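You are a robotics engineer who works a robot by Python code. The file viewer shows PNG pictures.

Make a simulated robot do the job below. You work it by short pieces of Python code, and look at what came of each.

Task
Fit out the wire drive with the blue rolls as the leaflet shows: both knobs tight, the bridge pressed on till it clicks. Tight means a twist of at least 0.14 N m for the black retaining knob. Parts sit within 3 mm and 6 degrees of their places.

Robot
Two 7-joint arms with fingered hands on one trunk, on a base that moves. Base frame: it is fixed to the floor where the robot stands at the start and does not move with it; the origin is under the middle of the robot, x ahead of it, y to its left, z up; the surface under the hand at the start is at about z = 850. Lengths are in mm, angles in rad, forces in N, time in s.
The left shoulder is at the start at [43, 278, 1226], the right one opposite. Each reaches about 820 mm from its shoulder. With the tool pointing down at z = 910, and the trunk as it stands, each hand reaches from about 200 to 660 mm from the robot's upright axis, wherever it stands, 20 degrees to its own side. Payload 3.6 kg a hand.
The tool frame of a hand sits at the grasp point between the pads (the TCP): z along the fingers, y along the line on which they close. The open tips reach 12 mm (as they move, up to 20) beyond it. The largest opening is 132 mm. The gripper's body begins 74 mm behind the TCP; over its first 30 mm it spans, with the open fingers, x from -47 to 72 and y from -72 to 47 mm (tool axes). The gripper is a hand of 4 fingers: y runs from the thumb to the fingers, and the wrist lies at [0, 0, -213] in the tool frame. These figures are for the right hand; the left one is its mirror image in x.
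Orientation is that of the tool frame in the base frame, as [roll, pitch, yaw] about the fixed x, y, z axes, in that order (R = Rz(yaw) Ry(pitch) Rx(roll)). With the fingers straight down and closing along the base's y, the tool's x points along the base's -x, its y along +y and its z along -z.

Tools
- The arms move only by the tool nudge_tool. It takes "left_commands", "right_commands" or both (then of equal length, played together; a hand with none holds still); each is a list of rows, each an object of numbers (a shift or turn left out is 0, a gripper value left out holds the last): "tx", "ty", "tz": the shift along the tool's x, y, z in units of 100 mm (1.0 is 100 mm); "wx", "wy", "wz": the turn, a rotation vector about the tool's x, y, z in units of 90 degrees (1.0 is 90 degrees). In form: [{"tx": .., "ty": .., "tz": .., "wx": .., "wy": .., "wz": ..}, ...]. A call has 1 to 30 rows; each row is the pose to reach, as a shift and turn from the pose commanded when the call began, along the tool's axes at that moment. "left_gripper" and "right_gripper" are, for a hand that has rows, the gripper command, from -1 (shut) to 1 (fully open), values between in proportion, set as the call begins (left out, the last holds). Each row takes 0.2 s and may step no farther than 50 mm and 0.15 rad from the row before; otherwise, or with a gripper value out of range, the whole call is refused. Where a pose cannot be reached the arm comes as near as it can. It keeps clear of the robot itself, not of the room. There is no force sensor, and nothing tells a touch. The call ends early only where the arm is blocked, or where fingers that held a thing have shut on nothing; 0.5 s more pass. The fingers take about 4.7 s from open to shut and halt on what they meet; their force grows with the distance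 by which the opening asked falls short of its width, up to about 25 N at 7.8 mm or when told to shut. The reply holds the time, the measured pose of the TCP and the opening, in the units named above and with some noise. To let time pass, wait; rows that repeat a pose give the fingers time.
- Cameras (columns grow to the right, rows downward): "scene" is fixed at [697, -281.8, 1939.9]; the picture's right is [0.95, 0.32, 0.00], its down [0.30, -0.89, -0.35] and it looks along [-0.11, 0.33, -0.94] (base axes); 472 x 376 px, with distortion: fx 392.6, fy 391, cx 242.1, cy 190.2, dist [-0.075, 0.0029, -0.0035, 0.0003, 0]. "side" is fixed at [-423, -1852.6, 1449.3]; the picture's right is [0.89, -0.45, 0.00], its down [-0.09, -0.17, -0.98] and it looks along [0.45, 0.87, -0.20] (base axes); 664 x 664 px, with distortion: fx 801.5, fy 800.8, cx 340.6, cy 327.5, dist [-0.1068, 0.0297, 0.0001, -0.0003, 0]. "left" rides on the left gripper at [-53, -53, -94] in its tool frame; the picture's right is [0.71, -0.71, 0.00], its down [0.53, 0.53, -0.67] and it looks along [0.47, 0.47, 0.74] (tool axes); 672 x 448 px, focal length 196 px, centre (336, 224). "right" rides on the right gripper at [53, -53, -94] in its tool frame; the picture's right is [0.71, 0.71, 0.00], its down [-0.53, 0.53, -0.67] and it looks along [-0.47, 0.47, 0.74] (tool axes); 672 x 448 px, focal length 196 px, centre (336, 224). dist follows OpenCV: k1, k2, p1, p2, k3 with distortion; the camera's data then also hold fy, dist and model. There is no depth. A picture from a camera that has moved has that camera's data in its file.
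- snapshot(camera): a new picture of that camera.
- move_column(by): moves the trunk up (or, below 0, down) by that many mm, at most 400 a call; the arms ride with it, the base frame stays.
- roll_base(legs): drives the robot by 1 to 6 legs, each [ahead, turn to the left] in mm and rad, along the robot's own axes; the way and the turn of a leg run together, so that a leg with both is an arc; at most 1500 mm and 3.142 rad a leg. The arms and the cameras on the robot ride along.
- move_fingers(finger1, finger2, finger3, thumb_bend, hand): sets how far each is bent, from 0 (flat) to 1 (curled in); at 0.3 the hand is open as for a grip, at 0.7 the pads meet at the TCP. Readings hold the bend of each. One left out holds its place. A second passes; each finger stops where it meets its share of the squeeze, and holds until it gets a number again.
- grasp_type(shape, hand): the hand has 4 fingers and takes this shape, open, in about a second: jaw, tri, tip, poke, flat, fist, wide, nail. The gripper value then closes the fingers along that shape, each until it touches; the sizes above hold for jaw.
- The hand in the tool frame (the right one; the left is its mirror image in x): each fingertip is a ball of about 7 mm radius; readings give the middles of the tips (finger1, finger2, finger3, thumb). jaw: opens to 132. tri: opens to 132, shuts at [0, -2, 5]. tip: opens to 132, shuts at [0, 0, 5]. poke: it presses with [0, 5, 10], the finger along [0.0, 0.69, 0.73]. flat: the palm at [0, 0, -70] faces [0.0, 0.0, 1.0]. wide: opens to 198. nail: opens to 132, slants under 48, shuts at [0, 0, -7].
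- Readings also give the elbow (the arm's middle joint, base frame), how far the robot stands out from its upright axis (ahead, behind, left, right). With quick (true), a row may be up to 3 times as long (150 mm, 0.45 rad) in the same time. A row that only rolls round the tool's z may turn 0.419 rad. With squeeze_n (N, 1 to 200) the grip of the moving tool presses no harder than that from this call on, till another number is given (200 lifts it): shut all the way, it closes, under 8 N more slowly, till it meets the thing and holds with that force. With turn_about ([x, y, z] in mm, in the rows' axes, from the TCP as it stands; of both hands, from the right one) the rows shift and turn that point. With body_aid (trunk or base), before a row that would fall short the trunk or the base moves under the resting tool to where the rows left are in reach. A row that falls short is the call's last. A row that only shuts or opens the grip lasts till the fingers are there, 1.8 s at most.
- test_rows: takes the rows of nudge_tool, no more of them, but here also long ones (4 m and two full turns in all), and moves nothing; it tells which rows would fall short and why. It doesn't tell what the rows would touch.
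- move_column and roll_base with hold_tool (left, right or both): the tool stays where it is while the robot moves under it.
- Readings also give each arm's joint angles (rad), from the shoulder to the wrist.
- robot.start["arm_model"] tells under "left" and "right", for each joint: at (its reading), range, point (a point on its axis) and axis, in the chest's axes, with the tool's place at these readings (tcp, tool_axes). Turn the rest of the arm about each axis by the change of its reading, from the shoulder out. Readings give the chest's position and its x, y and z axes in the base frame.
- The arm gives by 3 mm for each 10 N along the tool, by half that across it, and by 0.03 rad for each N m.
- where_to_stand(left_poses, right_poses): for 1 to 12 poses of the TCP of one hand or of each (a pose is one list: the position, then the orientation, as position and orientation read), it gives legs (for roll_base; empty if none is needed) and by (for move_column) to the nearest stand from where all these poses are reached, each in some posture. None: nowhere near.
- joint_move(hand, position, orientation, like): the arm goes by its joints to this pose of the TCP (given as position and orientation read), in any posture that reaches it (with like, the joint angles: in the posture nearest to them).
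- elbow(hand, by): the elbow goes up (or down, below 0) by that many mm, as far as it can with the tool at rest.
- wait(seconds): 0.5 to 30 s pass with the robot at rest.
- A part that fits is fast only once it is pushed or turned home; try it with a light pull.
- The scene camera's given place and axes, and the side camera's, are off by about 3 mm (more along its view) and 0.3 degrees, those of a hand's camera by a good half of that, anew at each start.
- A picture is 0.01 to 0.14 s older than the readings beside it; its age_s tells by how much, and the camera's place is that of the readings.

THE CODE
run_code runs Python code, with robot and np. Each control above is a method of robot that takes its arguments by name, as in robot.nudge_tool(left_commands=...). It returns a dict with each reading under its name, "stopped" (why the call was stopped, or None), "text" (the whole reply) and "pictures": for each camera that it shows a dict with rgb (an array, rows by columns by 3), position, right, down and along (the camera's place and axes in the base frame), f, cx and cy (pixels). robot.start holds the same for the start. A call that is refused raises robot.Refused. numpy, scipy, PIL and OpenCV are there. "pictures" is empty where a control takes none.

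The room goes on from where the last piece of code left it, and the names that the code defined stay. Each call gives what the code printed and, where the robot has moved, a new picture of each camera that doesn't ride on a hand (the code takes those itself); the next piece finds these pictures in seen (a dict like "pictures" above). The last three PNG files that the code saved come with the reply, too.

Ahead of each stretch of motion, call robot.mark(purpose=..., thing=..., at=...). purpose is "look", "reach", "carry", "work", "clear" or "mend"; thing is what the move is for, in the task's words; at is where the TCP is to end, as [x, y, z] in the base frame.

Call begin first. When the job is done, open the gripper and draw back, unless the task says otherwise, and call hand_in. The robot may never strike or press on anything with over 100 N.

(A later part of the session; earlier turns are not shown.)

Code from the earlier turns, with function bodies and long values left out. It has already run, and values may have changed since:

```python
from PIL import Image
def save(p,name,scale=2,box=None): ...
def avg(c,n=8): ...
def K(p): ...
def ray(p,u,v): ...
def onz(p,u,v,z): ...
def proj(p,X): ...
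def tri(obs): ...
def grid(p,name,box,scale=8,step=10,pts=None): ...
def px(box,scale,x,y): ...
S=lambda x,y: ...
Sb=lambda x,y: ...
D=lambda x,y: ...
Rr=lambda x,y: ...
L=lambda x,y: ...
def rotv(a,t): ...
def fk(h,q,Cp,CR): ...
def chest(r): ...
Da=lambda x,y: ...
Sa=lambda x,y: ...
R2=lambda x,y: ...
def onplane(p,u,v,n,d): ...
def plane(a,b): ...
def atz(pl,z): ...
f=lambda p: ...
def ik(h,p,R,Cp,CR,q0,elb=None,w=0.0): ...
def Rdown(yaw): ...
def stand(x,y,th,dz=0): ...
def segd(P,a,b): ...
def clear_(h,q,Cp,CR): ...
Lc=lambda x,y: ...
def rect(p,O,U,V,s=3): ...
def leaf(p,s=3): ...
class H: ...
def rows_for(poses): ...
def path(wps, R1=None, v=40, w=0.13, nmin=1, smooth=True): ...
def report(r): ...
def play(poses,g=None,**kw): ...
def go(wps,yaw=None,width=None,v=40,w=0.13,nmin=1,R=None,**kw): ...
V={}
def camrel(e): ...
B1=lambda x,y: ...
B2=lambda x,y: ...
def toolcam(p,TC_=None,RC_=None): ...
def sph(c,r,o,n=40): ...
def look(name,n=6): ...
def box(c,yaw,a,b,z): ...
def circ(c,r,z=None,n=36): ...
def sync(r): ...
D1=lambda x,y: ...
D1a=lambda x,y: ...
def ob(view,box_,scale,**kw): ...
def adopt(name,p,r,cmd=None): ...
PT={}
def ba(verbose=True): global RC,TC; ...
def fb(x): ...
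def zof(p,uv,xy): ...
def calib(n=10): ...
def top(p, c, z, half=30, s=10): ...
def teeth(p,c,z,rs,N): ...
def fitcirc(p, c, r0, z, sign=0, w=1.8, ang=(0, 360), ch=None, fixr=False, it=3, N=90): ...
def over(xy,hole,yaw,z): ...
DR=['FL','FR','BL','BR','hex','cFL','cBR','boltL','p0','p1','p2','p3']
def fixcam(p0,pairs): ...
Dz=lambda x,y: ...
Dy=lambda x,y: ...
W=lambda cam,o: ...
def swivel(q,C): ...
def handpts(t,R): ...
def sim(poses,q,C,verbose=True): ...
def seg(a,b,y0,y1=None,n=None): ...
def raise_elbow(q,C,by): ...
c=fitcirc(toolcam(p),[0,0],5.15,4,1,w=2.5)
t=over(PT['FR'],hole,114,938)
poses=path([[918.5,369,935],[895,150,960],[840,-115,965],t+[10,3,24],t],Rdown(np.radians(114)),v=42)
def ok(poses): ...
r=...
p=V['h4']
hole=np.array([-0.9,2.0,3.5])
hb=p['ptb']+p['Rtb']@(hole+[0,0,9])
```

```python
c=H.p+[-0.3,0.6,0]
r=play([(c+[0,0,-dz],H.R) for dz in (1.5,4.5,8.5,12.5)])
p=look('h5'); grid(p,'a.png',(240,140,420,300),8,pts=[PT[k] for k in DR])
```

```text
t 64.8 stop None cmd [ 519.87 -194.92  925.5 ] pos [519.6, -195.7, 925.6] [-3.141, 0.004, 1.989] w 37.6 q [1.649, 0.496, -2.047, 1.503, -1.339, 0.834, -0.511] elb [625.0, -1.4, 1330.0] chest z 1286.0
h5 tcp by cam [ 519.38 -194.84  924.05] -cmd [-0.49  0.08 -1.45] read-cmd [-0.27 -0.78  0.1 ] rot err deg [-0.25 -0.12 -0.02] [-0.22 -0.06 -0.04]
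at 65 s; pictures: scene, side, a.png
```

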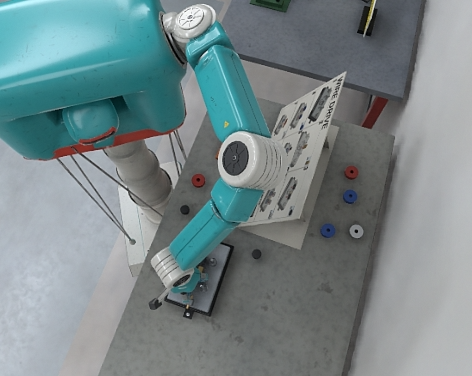

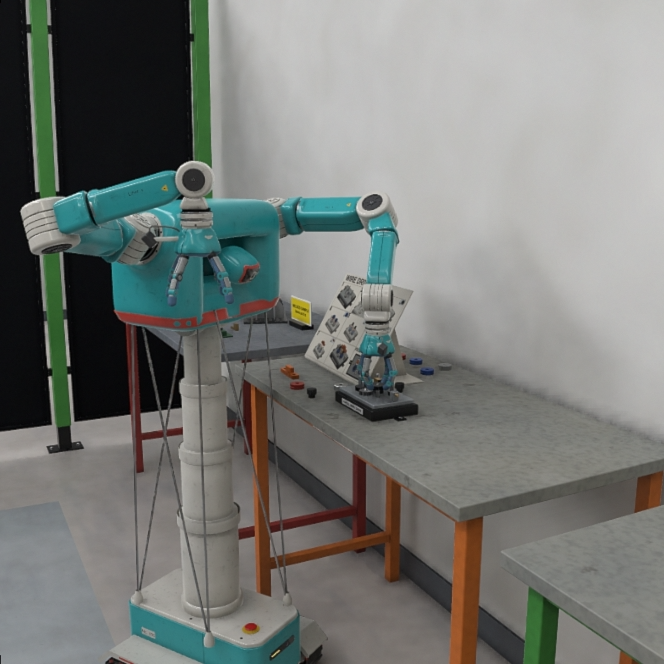

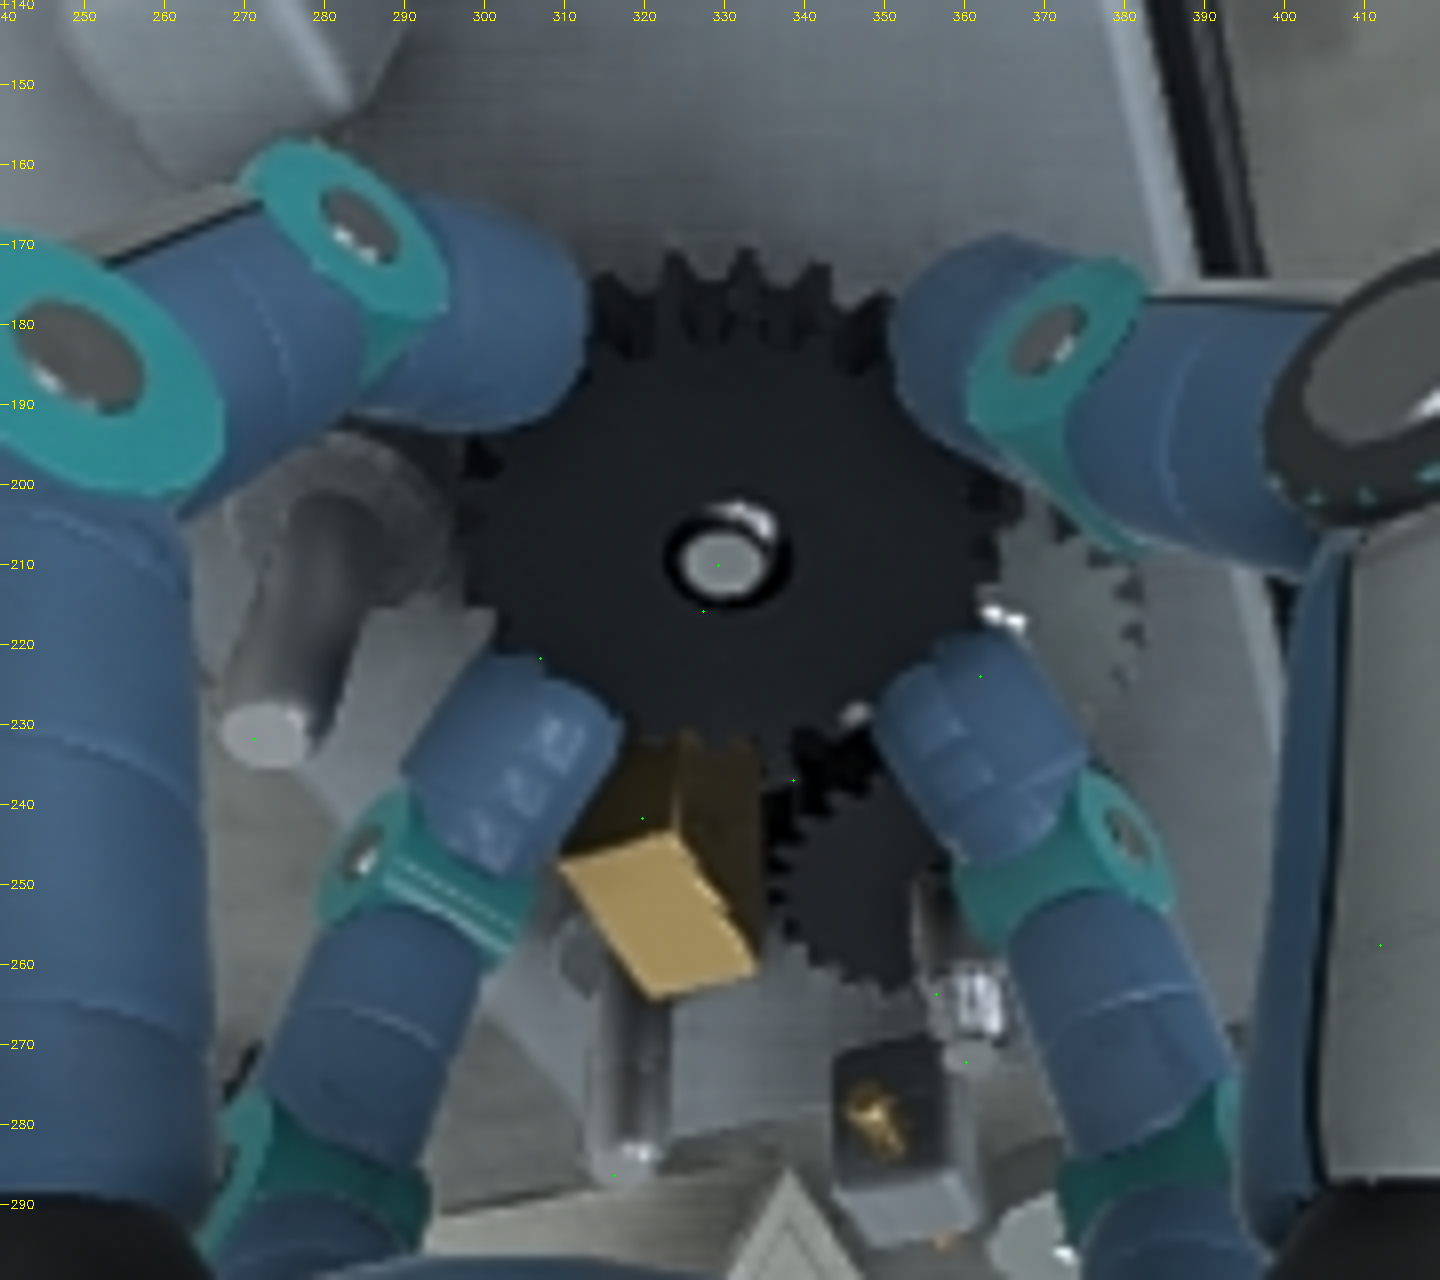

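```python
ob('h5',(240,140),8,FR=(722,563),BR=(264,735),FL=(971,1055),BL=(622,1168))
c=H.p+[0.45,0.1,0]
r=play([(c+[0,0,-dz],H.R) for dz in (2,4.5,6.5)])
p=look('h6'); 
robot.mark(purpose='clear',thing='black gear',at=[520,-195,965])
r=play([(H.p,H.R)],g=49/66-1); print(r['left_fingertips'])
p=look('h7'); grid(p,'a.png',(240,140,420,300),8,pts=np.vstack([circ(PT['FR'],22,898),[PT[k] for k in DR]]))
s=avg('side',6); grid(s,'b.png',(335,360,425,430),12)
```

```text
t 66.6 stop None cmd [ 520.32 -194.82  919.  ] pos [520.7, -194.3, 919.2] [-3.141, 0.006, 1.989] w 37.6 q [1.639, 0.49, -2.053, 1.497, -1.347, 0.824, -0.506] elb [626.3, -2.2, 1324.2] chest z 1286.0
h6 tcp by cam [ 520.25 -194.05  918.52] -cmd [-0.07  0.77 -0.48] read-cmd [0.38 0.52 0.2 ] rot err deg [-0.31 -0.2  -0.05] [-0.33 -0.11 -0.04]
t 67.9 stop None cmd [ 520.32 -194.82  919.  ] pos [519.7, -194.2, 919.4] [-3.141, 0.004, 1.989] w 47.3 q [1.641, 0.492, -2.053, 1.499, -1.347, 0.826, -0.506] elb [629.2, -3.7, 1325.5] chest z 1286.0
[[-30.7, -0.5, 6.0], [-0.2, 30.9, 4.3], [31.9, -0.1, 5.6], [0.2, -30.4, 5.7]]
h7 tcp by cam [ 519.46 -193.99  918.64] -cmd [-0.86  0.83 -0.36] read-cmd [-0.62  0.62  0.4 ] rot err deg [-0.27 -0.15 -0.05] [-0.22 -0.06 -0.04]
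at 68 s; pictures: scene, side, a.png, b.png
```

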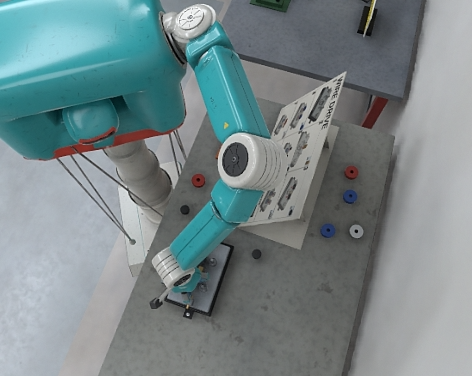

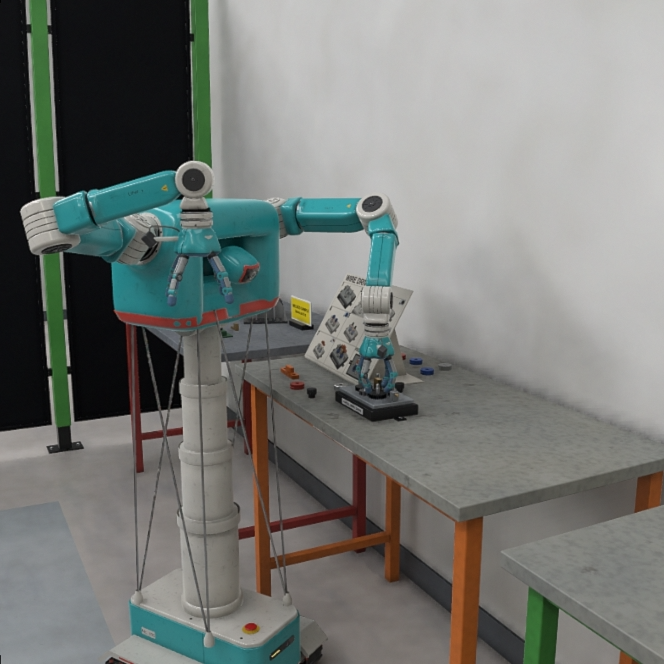

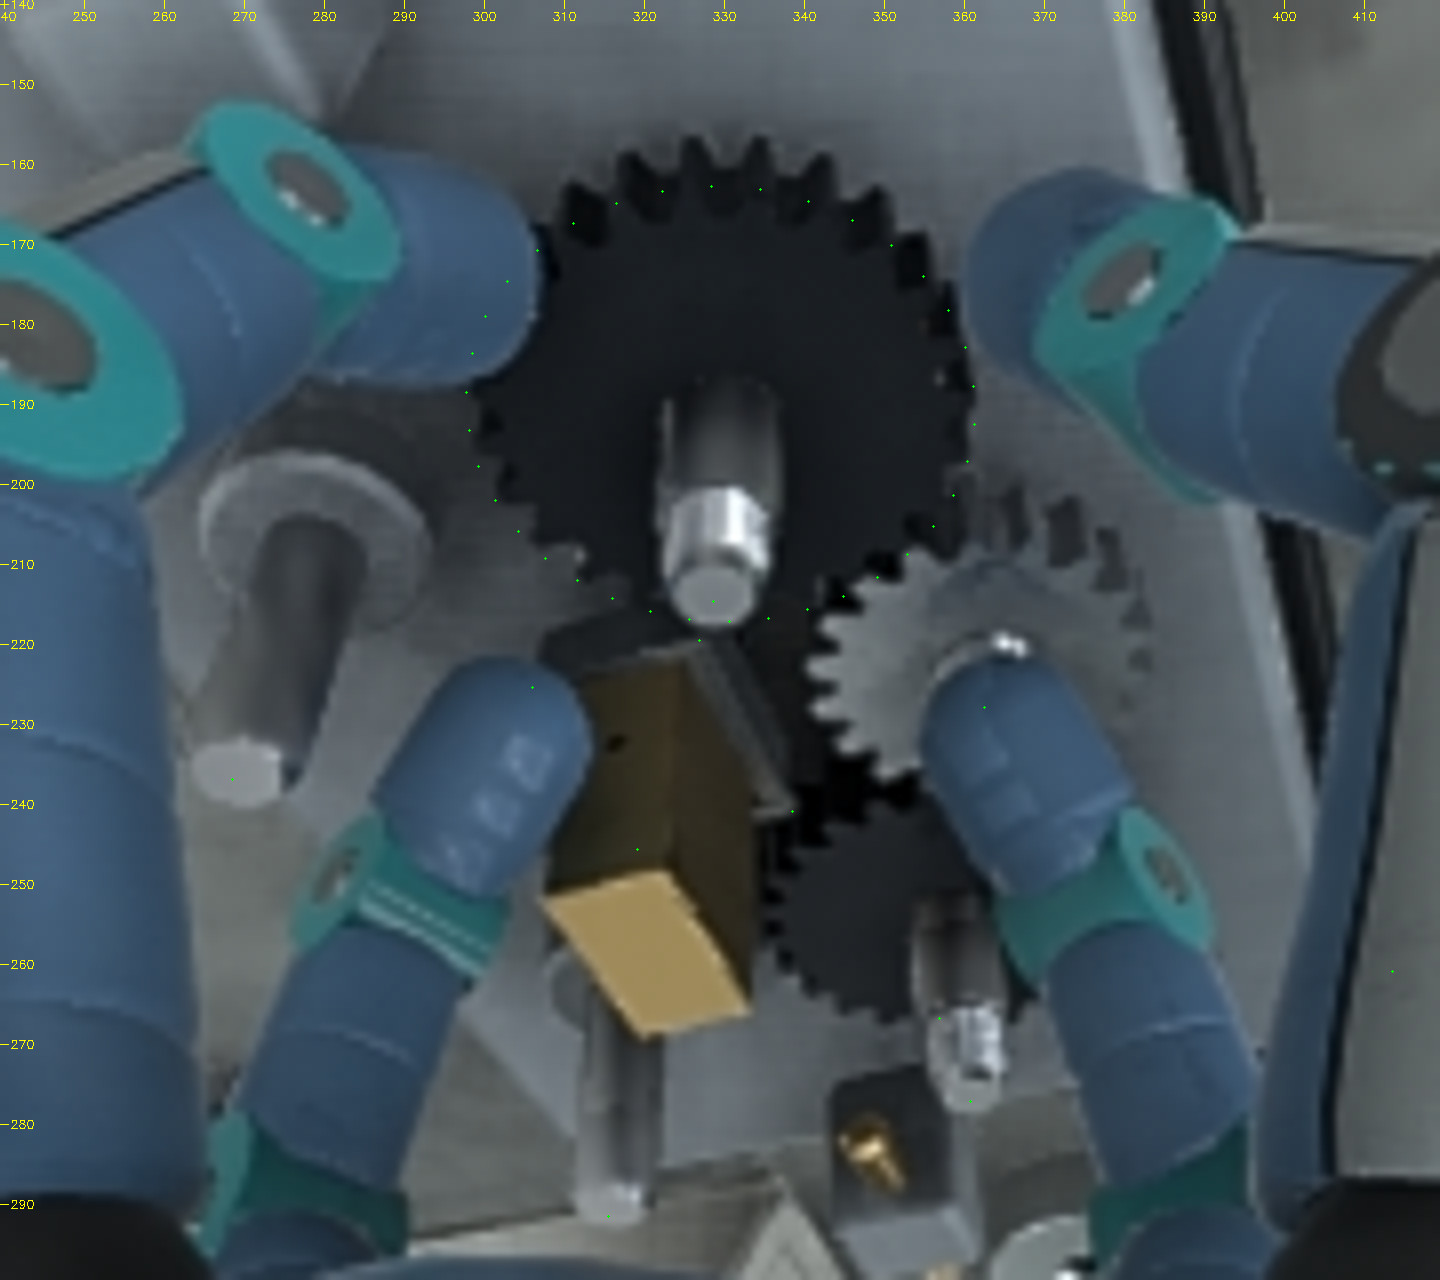

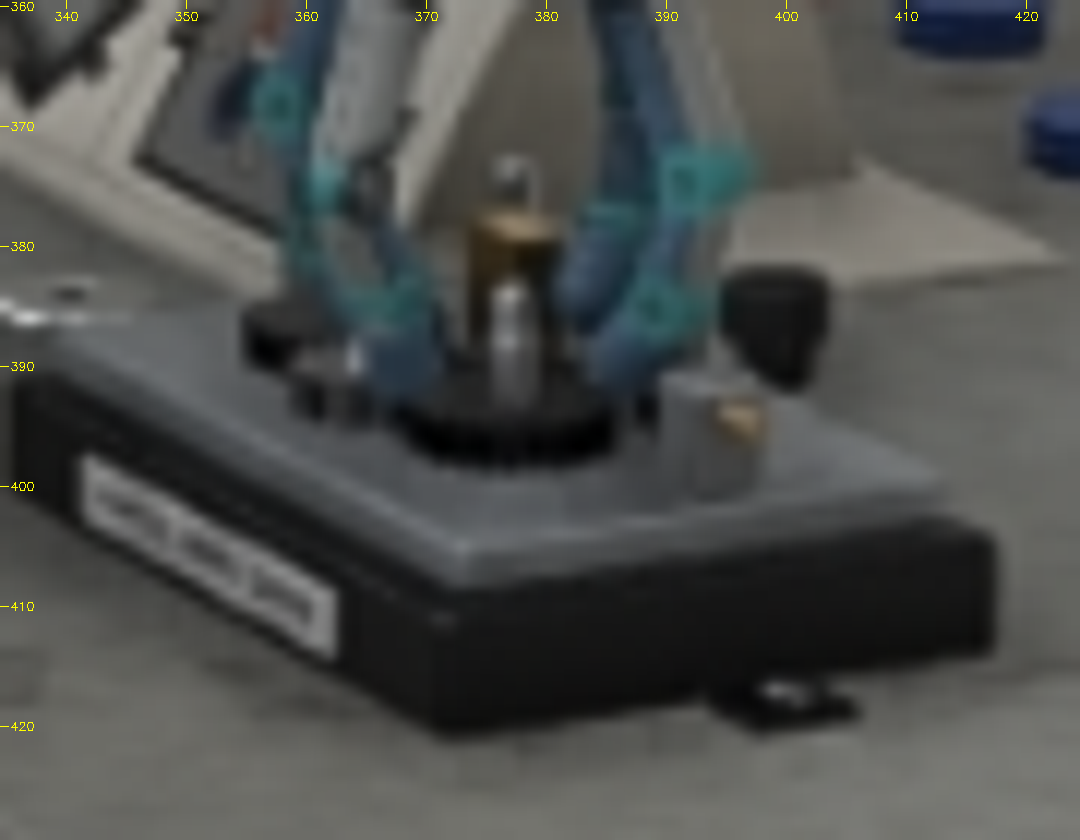

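```python
ob('h7',(240,140),8,FR=(714,594),BR=(238,772),FL=(972,1095),BL=(611,1207),p0=(700,641))
robot.mark(purpose='reach',thing='blue roll',at=[877,191,863.5])
poses=path([H.p+[0,0,50],[835,-120,965],[875,170,935],[877,190,895]],Rdown(np.radians(156)),v=42)
q=sim(poses,H.r['left_joint angles'],chest(H.r),False); sim(seg([877,190,895],[877,190,863],156),q,chest(H.r),False)
if ok(poses):
    r=play(poses)
    p=look('i1'); save(p,'a.png',2); Image.fromarray(top(p,[877,190],862.3,35,12)).save('b.png'); print(fitcirc(p,[877,190],5.15,862.3,1,w=3),fitcirc(p,[877,190],19,862.3,1,w=3,ang=(30,190)))
```

```text
min arm 63 hand 51 err 0.0 end [ 1.23  1.55 -2.16  1.47 -1.11  0.63 -1.11] [ 742.  312. 1333.] 55 arm 63
  min arm 49 hand 78 err 0.0 end [ 1.14  1.48 -2.14  1.4  -1.05  0.57 -1.15] [ 746.  298. 1310.] 58 arm 49
t 72.2 stop None cmd [877. 190. 895.] pos [877.5, 190.2, 894.7] [3.14, 0.002, 2.725] w 47.3 q [1.227, 1.571, -2.143, 1.485, -1.131, 0.637, -1.094] elb [739.9, 314.7, 1333.9] chest z 1285.9
i1 tcp by cam [876.44 190.6  894.06] -cmd [-0.56  0.6  -0.94] read-cmd [ 0.5  0.2 -0.3] rot err deg [-0.04 -0.19  0.01] [ 0.04 -0.14  0.13]
(array([876.94, 189.  , 862.3 ]), np.float64(5.33), 0.14, 90) (array([876.98, 188.38, 862.3 ]), np.float64(20.05), 0.15, 90)
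at 72 s; pictures: scene, side, a.png, b.png
```

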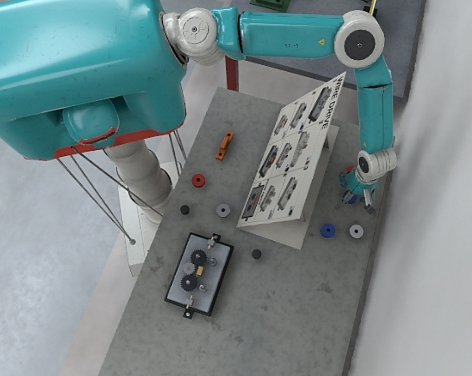

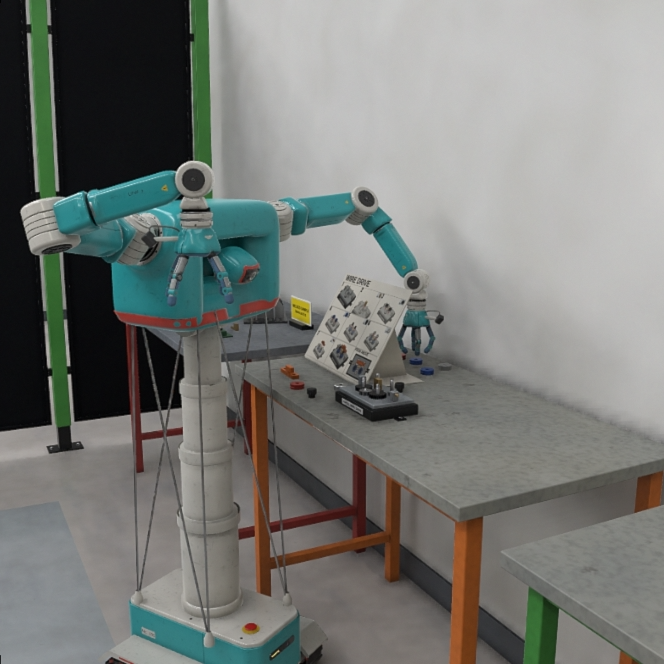

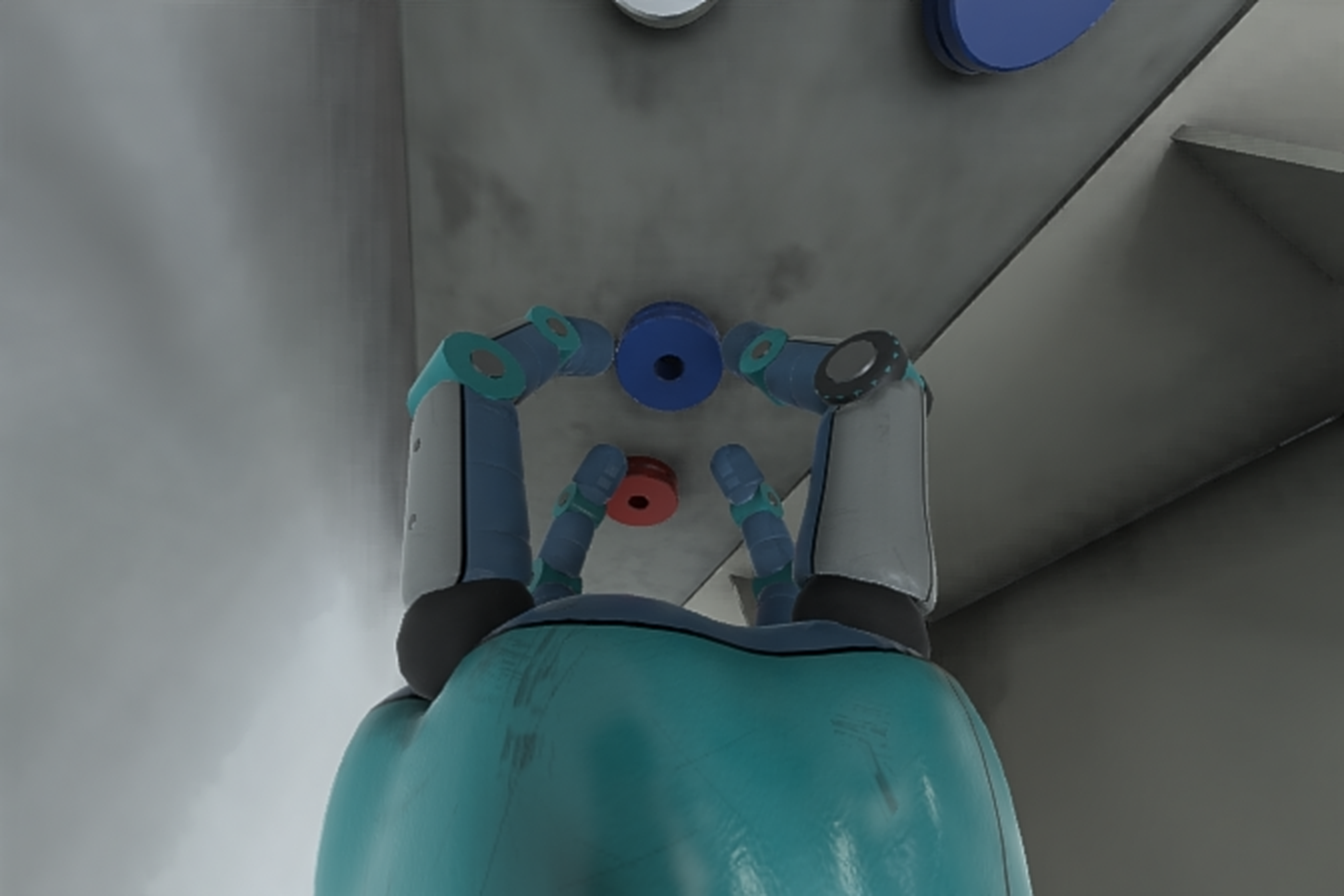

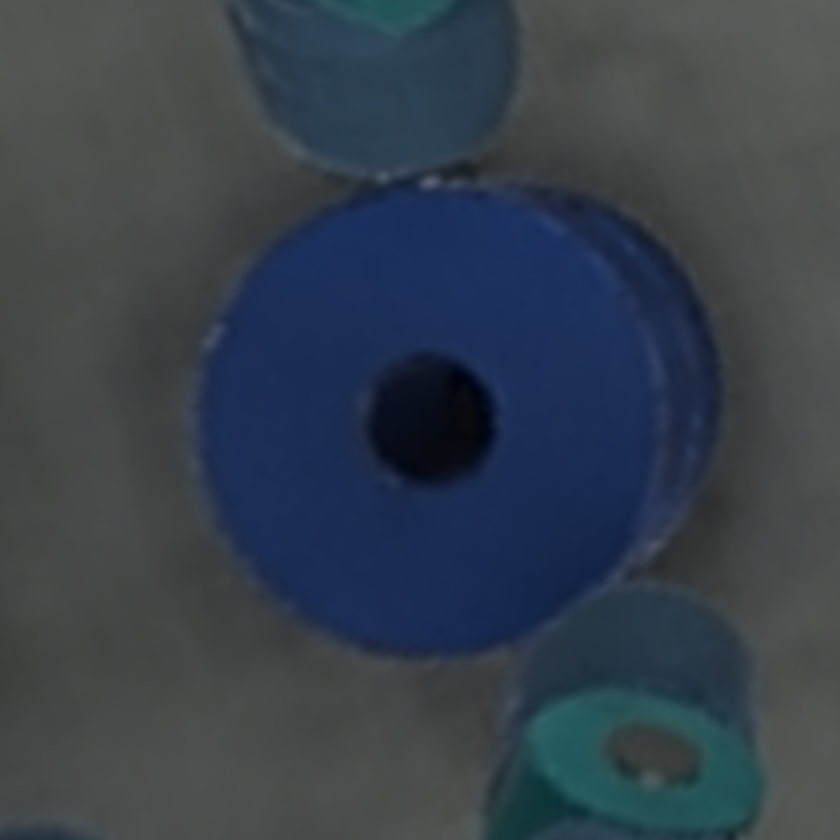

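```python
def pickdisc(t,name,ztop,rh=5.3,sq=10,yaw=None):
    r=go(t,v=16,yaw=yaw); zt=t[2]-ztop
    p=look(name+'a'); c=fitcirc(toolcam(p),[0,0],rh,zt,1,w=2.5); print('open',c,'arm clear',clear_('left',r['left_joint angles'],*chest(r)))
    if r['stopped'] is None and c[2]<0.25 and np.linalg.norm(c[0][:2])<3:
        r=play([(H.p,H.R)],g=-1,squeeze_n=sq); print(r['left_fingertips'])
        p=look(name+'b'); c=fitcirc(toolcam(p),np.mean(r['left_fingertips'],0)*2,rh,zt,1,w=2.5); print('shut',c)
    save(np.hstack([V[name+'a']['rgb'][140:270,270:400],p['rgb'][140:270,270:400]]),'a.png',6)
    return c[0]
hole=pickdisc([877.5,188.6,863.5],'i2',862.3)
```

```text
t 73.2 stop None cmd [877.5 188.6 863.5] pos [876.9, 189.0, 862.9] [3.139, 0.003, 2.723] w 47.7 q [1.148, 1.485, -2.145, 1.412, -1.068, 0.569, -1.133] elb [748.9, 296.8, 1310.8] chest z 1285.9
i2a tcp by cam [876.47 187.86 861.97] -cmd [-1.03 -0.74 -1.53] read-cmd [-0.6  0.4 -0.6] rot err deg [-0.03 -0.2  -0.08] [ 0.07 -0.22  0.02]
open (array([-0.32,  1.54,  1.2 ]), np.float64(5.29), 0.12, 90) arm clear 49.49026686552931
t 74.4 stop None cmd [877.5 188.6 863.5] pos [877.3, 189.5, 862.7] [3.139, 0.003, 2.723] w 33.6 q [1.148, 1.487, -2.143, 1.412, -1.068, 0.571, -1.133] elb [745.0, 300.4, 1311.4] chest z 1285.7
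[[-23.4, -0.6, 5.9], [-0.3, 24.1, 5.5], [22.5, 0.0, 5.0], [0.2, -23.2, 5.0]]
i2b tcp by cam [876.88 188.27 861.77] -cmd [-0.62 -0.33 -1.73] read-cmd [-0.2  0.9 -0.8] rot err deg [-0.02 -0.22 -0.06] [ 0.07 -0.22  0.02]
shut (array([0.33, 1.87, 1.2 ]), np.float64(5.28), 0.11, 90)
at 74 s; pictures: scene, side, a.png
```

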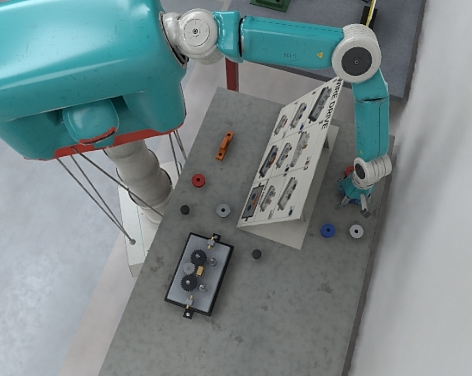

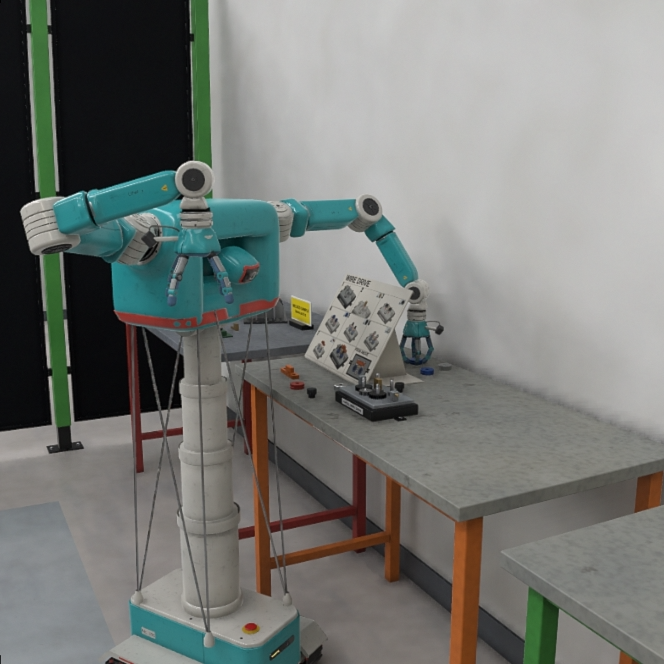

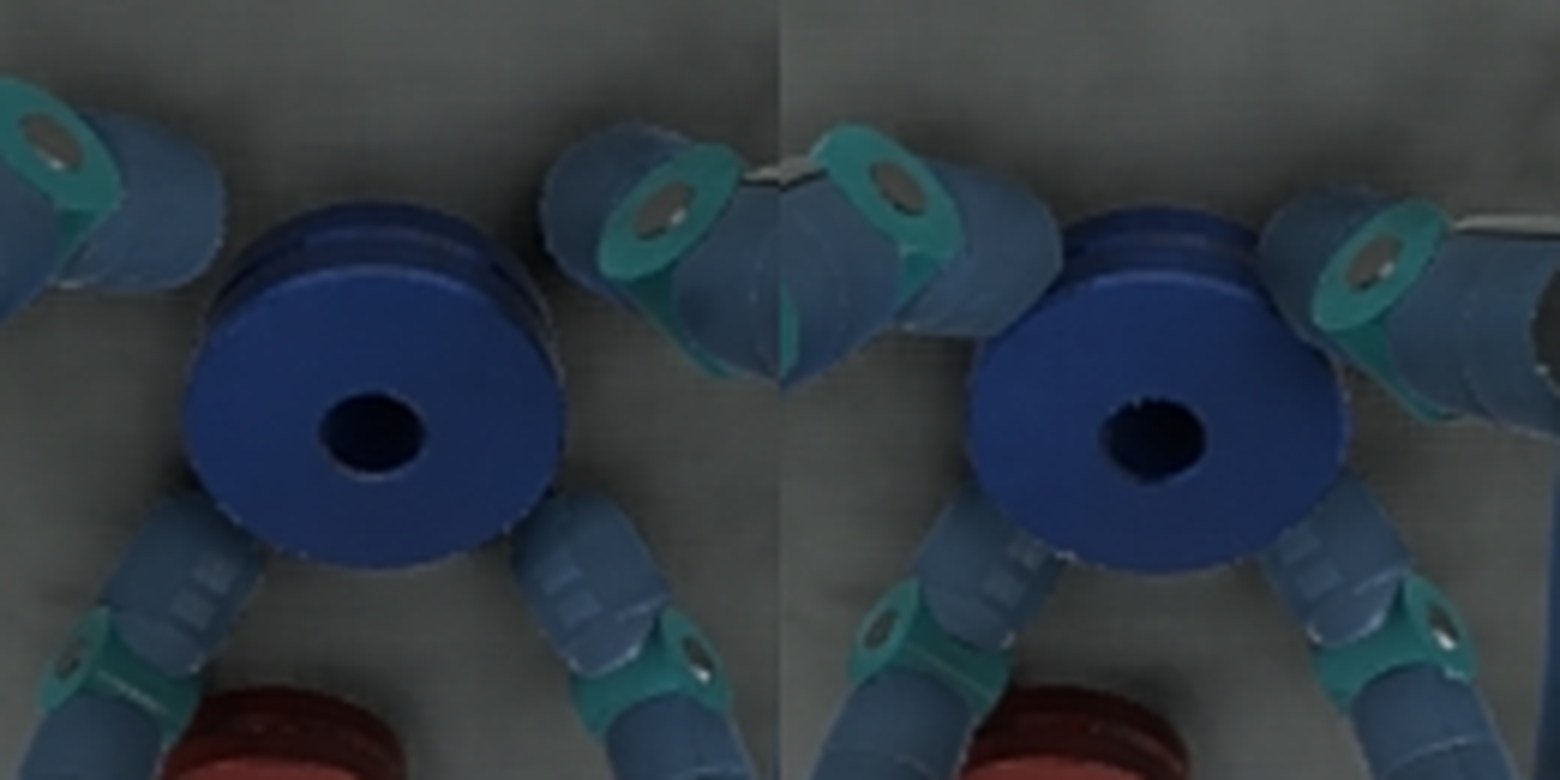

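```python
hole=np.array([-0.4,1.05,-0.2])
t=over(PT['FL'],hole,156,939.5)
robot.mark(purpose='carry',thing='blue roll',at=[float(t[0]),float(t[1]),917])
poses=path([H.p+[0,0,75],[838,-118,965],t+[10,0,24],t],Rdown(np.radians(156)),v=42)
print(len(poses)); sim(poses,H.r['left_joint angles'],chest(H.r),False)
if ok(poses):
    r=play(poses); print(r['left_fingertips'])
    p=look('i3'); grid(p,'a.png',(170,50,500,290),5,pts=[PT[k] for k in DR]); print(fitcirc(toolcam(p),hole,5.3,-0.2,1,w=2),fitcirc(toolcam(p),hole,20,-0.2,-1,w=2,ch=[-1,-1,2]))
```

```text
19
  min arm 61 hand 53 err 0.0 end [ 1.74  0.63 -2.15  1.83 -1.48  0.73  0.43] [ 648.   25. 1365.] 44 arm 172
t 78.7 stop None cmd [ 521.55 -124.75  939.5 ] pos [520.7, -125.6, 938.5] [3.138, 0.002, 2.725] w 34.0 q [1.71, 0.649, -2.107, 1.838, -1.522, 0.773, 0.452] elb [656.3, 27.8, 1357.9] chest z 1286.0
[[-23.4, -0.6, 5.9], [-0.3, 24.1, 5.5], [22.5, 0.0, 5.0], [0.2, -23.2, 5.0]]
i3 tcp by cam [ 521.07 -123.74  937.22] -cmd [-0.48  1.   -2.28] read-cmd [-0.85 -0.85 -1.  ] rot err deg [ 0.02 -0.21  0.1 ] [ 0.14 -0.19  0.13]
(array([-0.39,  0.96, -0.2 ]), np.float64(5.21), 0.1, 90) (array([-0.21,  0.89, -0.2 ]), np.float64(19.58), 0.1, 90)
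at 79 s; pictures: scene, side, a.png
```

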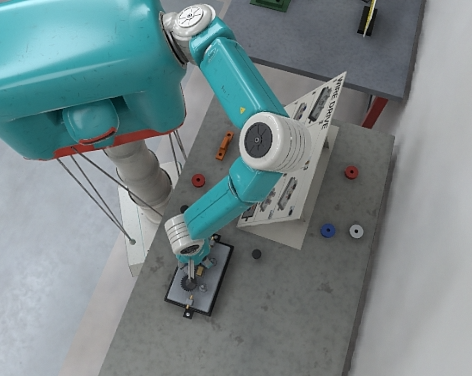

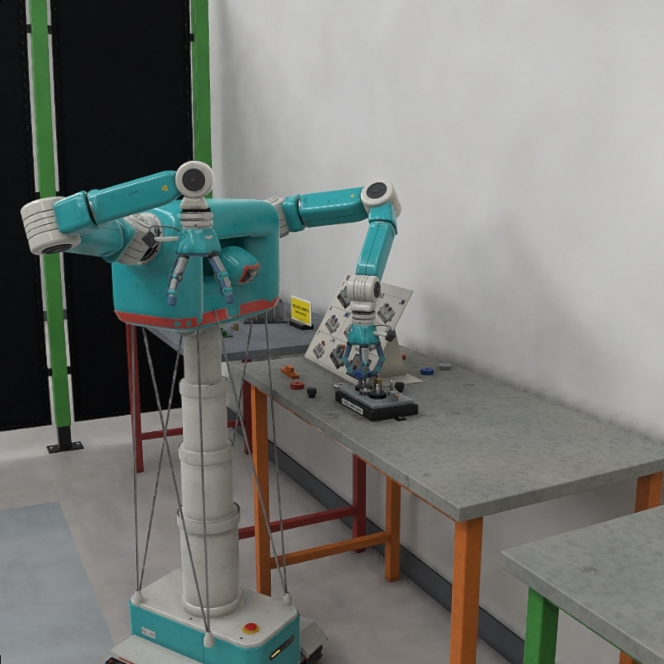

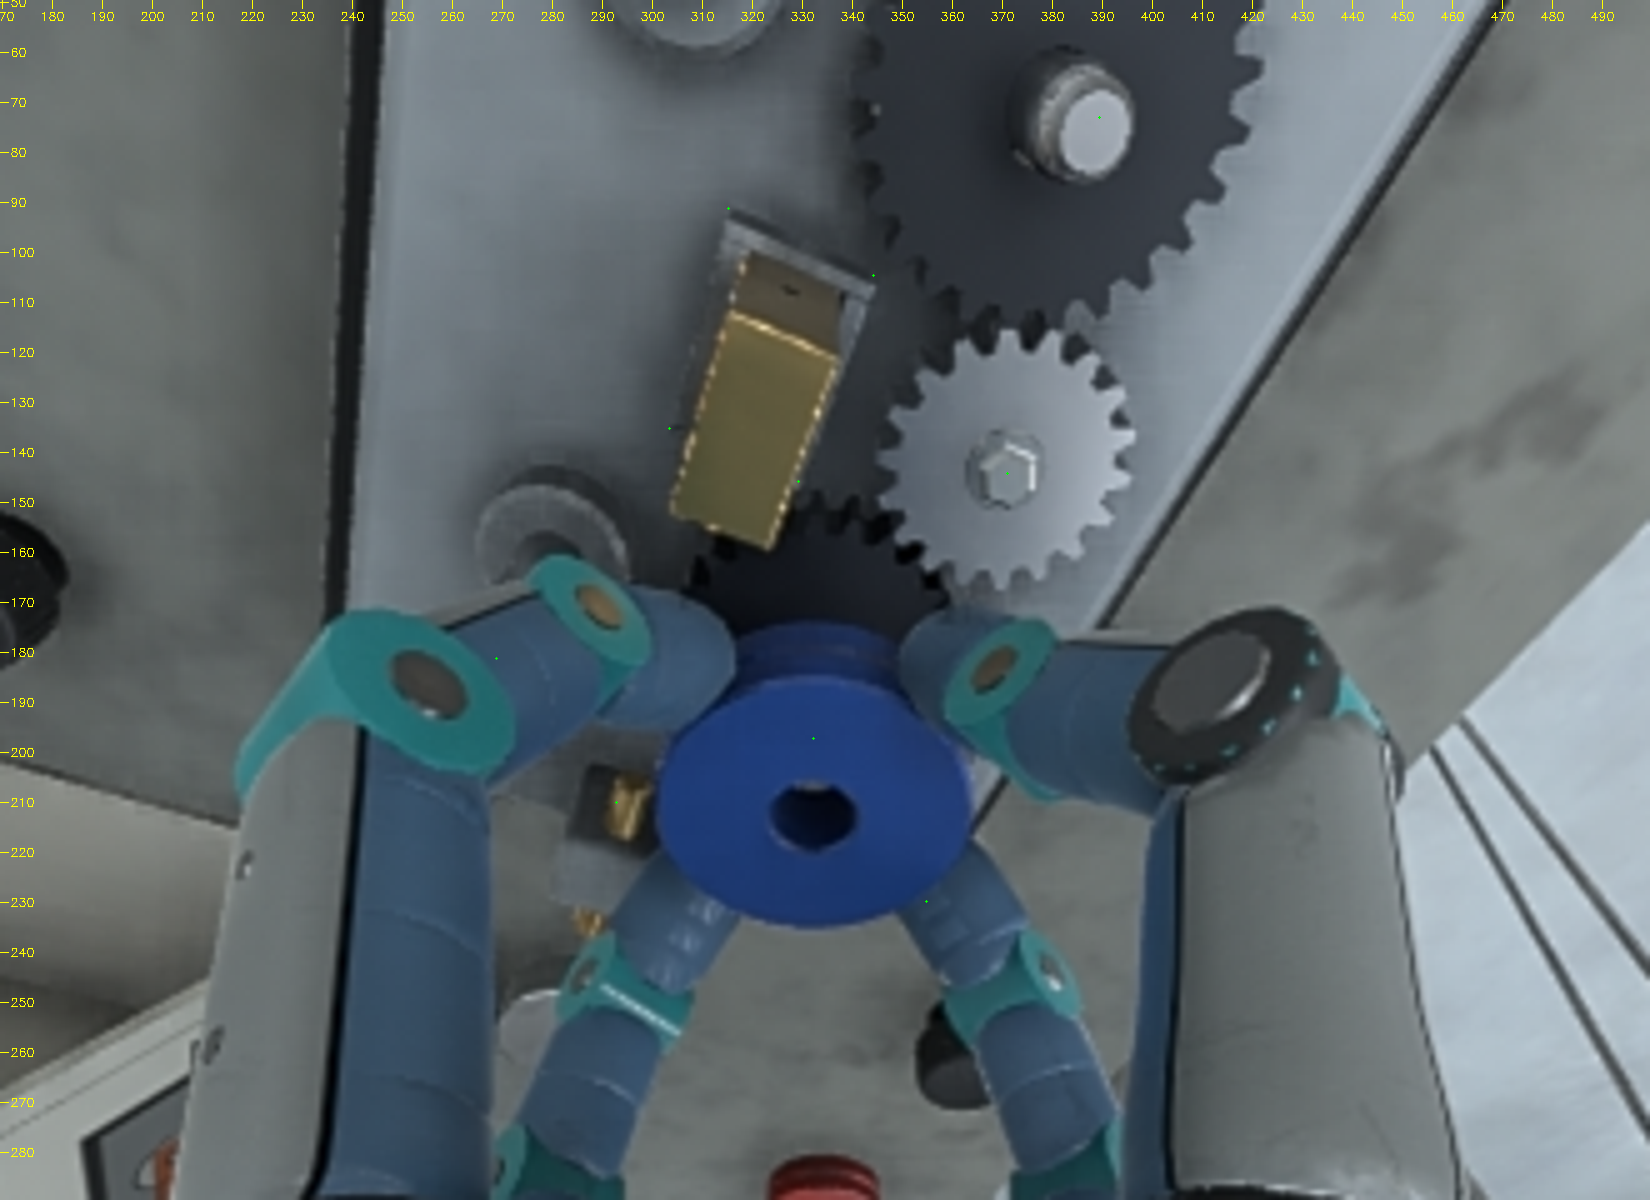

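```python
ob('i3',(170,50),5,FR=(1094,130),hex=(1006,478),p0=(874,287),p3=(726,219))
grid(p,'a.png',(250,0,420,70),8,pts=[PT[k] for k in DR]); grid(p,'b.png',(300,270,370,320),12,pts=[PT['red']])
ba(False); p=V['i3']
hole=np.array([-0.3,0.95,-0.2]); hb=p['ptb']+p['Rtb']@(hole+[0,0,13.5]); print(p['ptb'],H.p,'hole bottom',hb,'stud',PT['FL'])
```

```text
TC [-53.22 -54.09 -95.08] rot [ 0.14  0.05 -0.2 ] rms 0.2302428597077739
  bad d2 p3 [-0.46  1.23]
[ 521.22 -124.68  937.75] [ 521.55 -124.75  939.5 ] hole bottom [ 521.93 -123.92  924.45] stud [ 522.2  -124.01  922.04]
at 79 s; pictures: a.png, b.png
```

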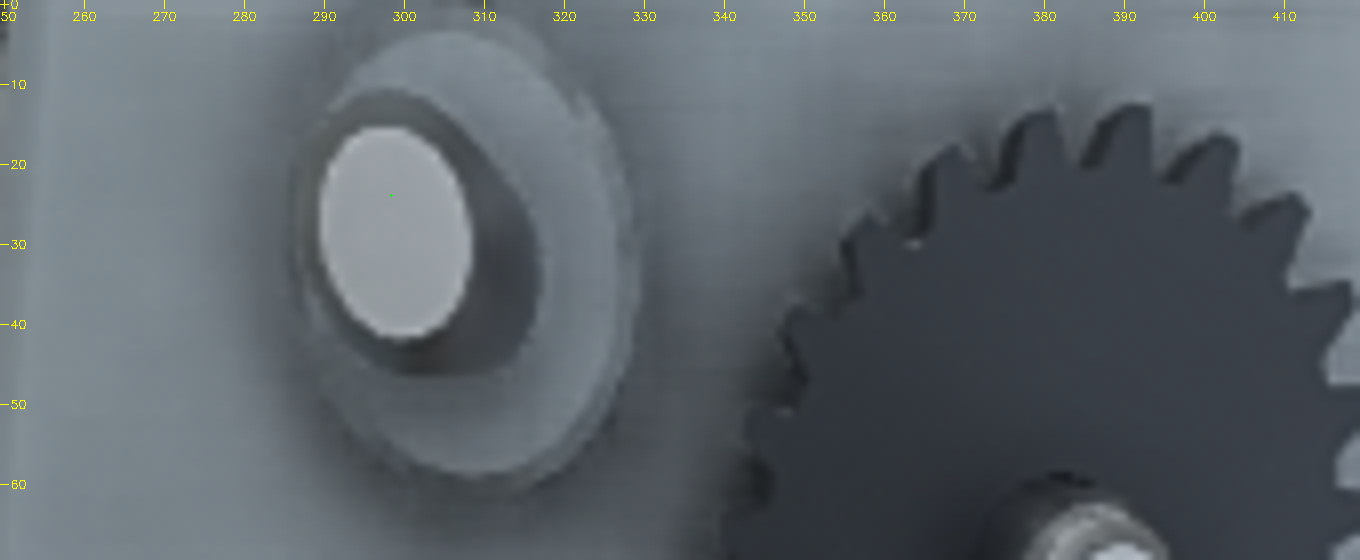

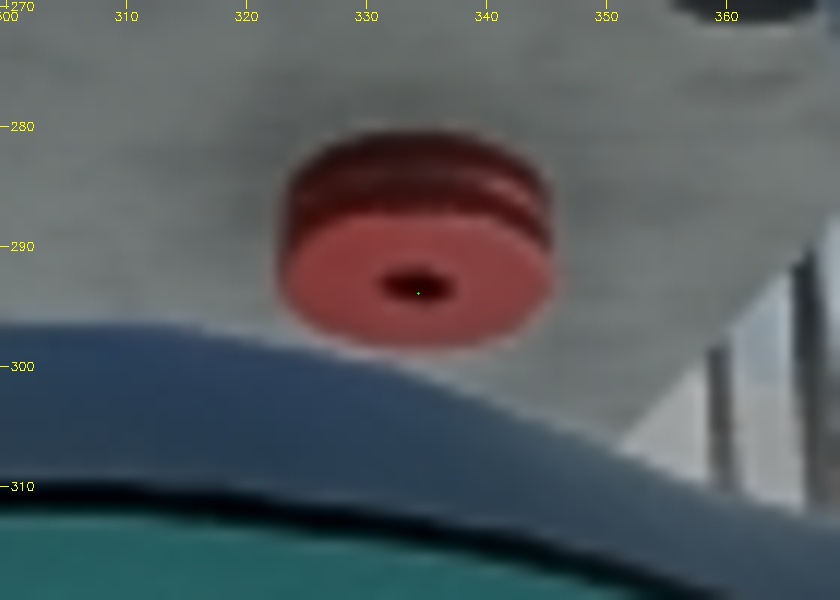

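```python
ob('i3',(250,0),8,BR=(396,236)); ob('i3',(300,270),12,red=(417,287)); ba(False)
hb=p['ptb']+p['Rtb']@(hole+[0,0,13.5]); d=PT['FL']-hb; print(d); d[2]=0
c=H.p+np.clip(d,-.6,.6)
r=play([(c+[0,0,-dz],H.R) for dz in (2,5.5,9,12,15,18,20.5)]); print(r['left_fingertips'])
p=look('i4'); grid(p,'a.png',(250,120,410,270),8,pts=[PT[k] for k in DR]); print(fitcirc(toolcam(p),hole,19.6,-0.2,-1,w=2,ch=[-1,-1,2]))
```

```text
TC [-53.26 -54.17 -95.11] rot [ 0.11  0.05 -0.21] rms 0.23101095569148125
  bad d1 hex [ 0.14 -0.9 ]
  bad d2 p3 [-0.49  1.23]
[ 0.18  0.01 -2.72]
t 80.4 stop None cmd [ 521.73 -124.74  919.  ] pos [522.0, -125.1, 917.4] [3.141, 0.002, 2.722] w 33.9 q [1.67, 0.625, -2.119, 1.805, -1.555, 0.752, 0.461] elb [653.1, 23.2, 1344.1] chest z 1286.0
[[-23.4, -0.6, 5.9], [-0.3, 24.1, 5.5], [22.5, 0.0, 5.0], [0.2, -23.2, 5.0]]
i4 tcp by cam [ 521.14 -123.8   917.19] -cmd [-0.6   0.94 -1.81] read-cmd [ 0.27 -0.36 -1.6 ] rot err deg [ 0.03 -0.09  0.05] [-0.02 -0.12 -0.04]
(array([-0.02,  1.06, -0.2 ]), np.float64(19.43), 0.1, 90)
at 80 s; pictures: scene, side, a.png
```

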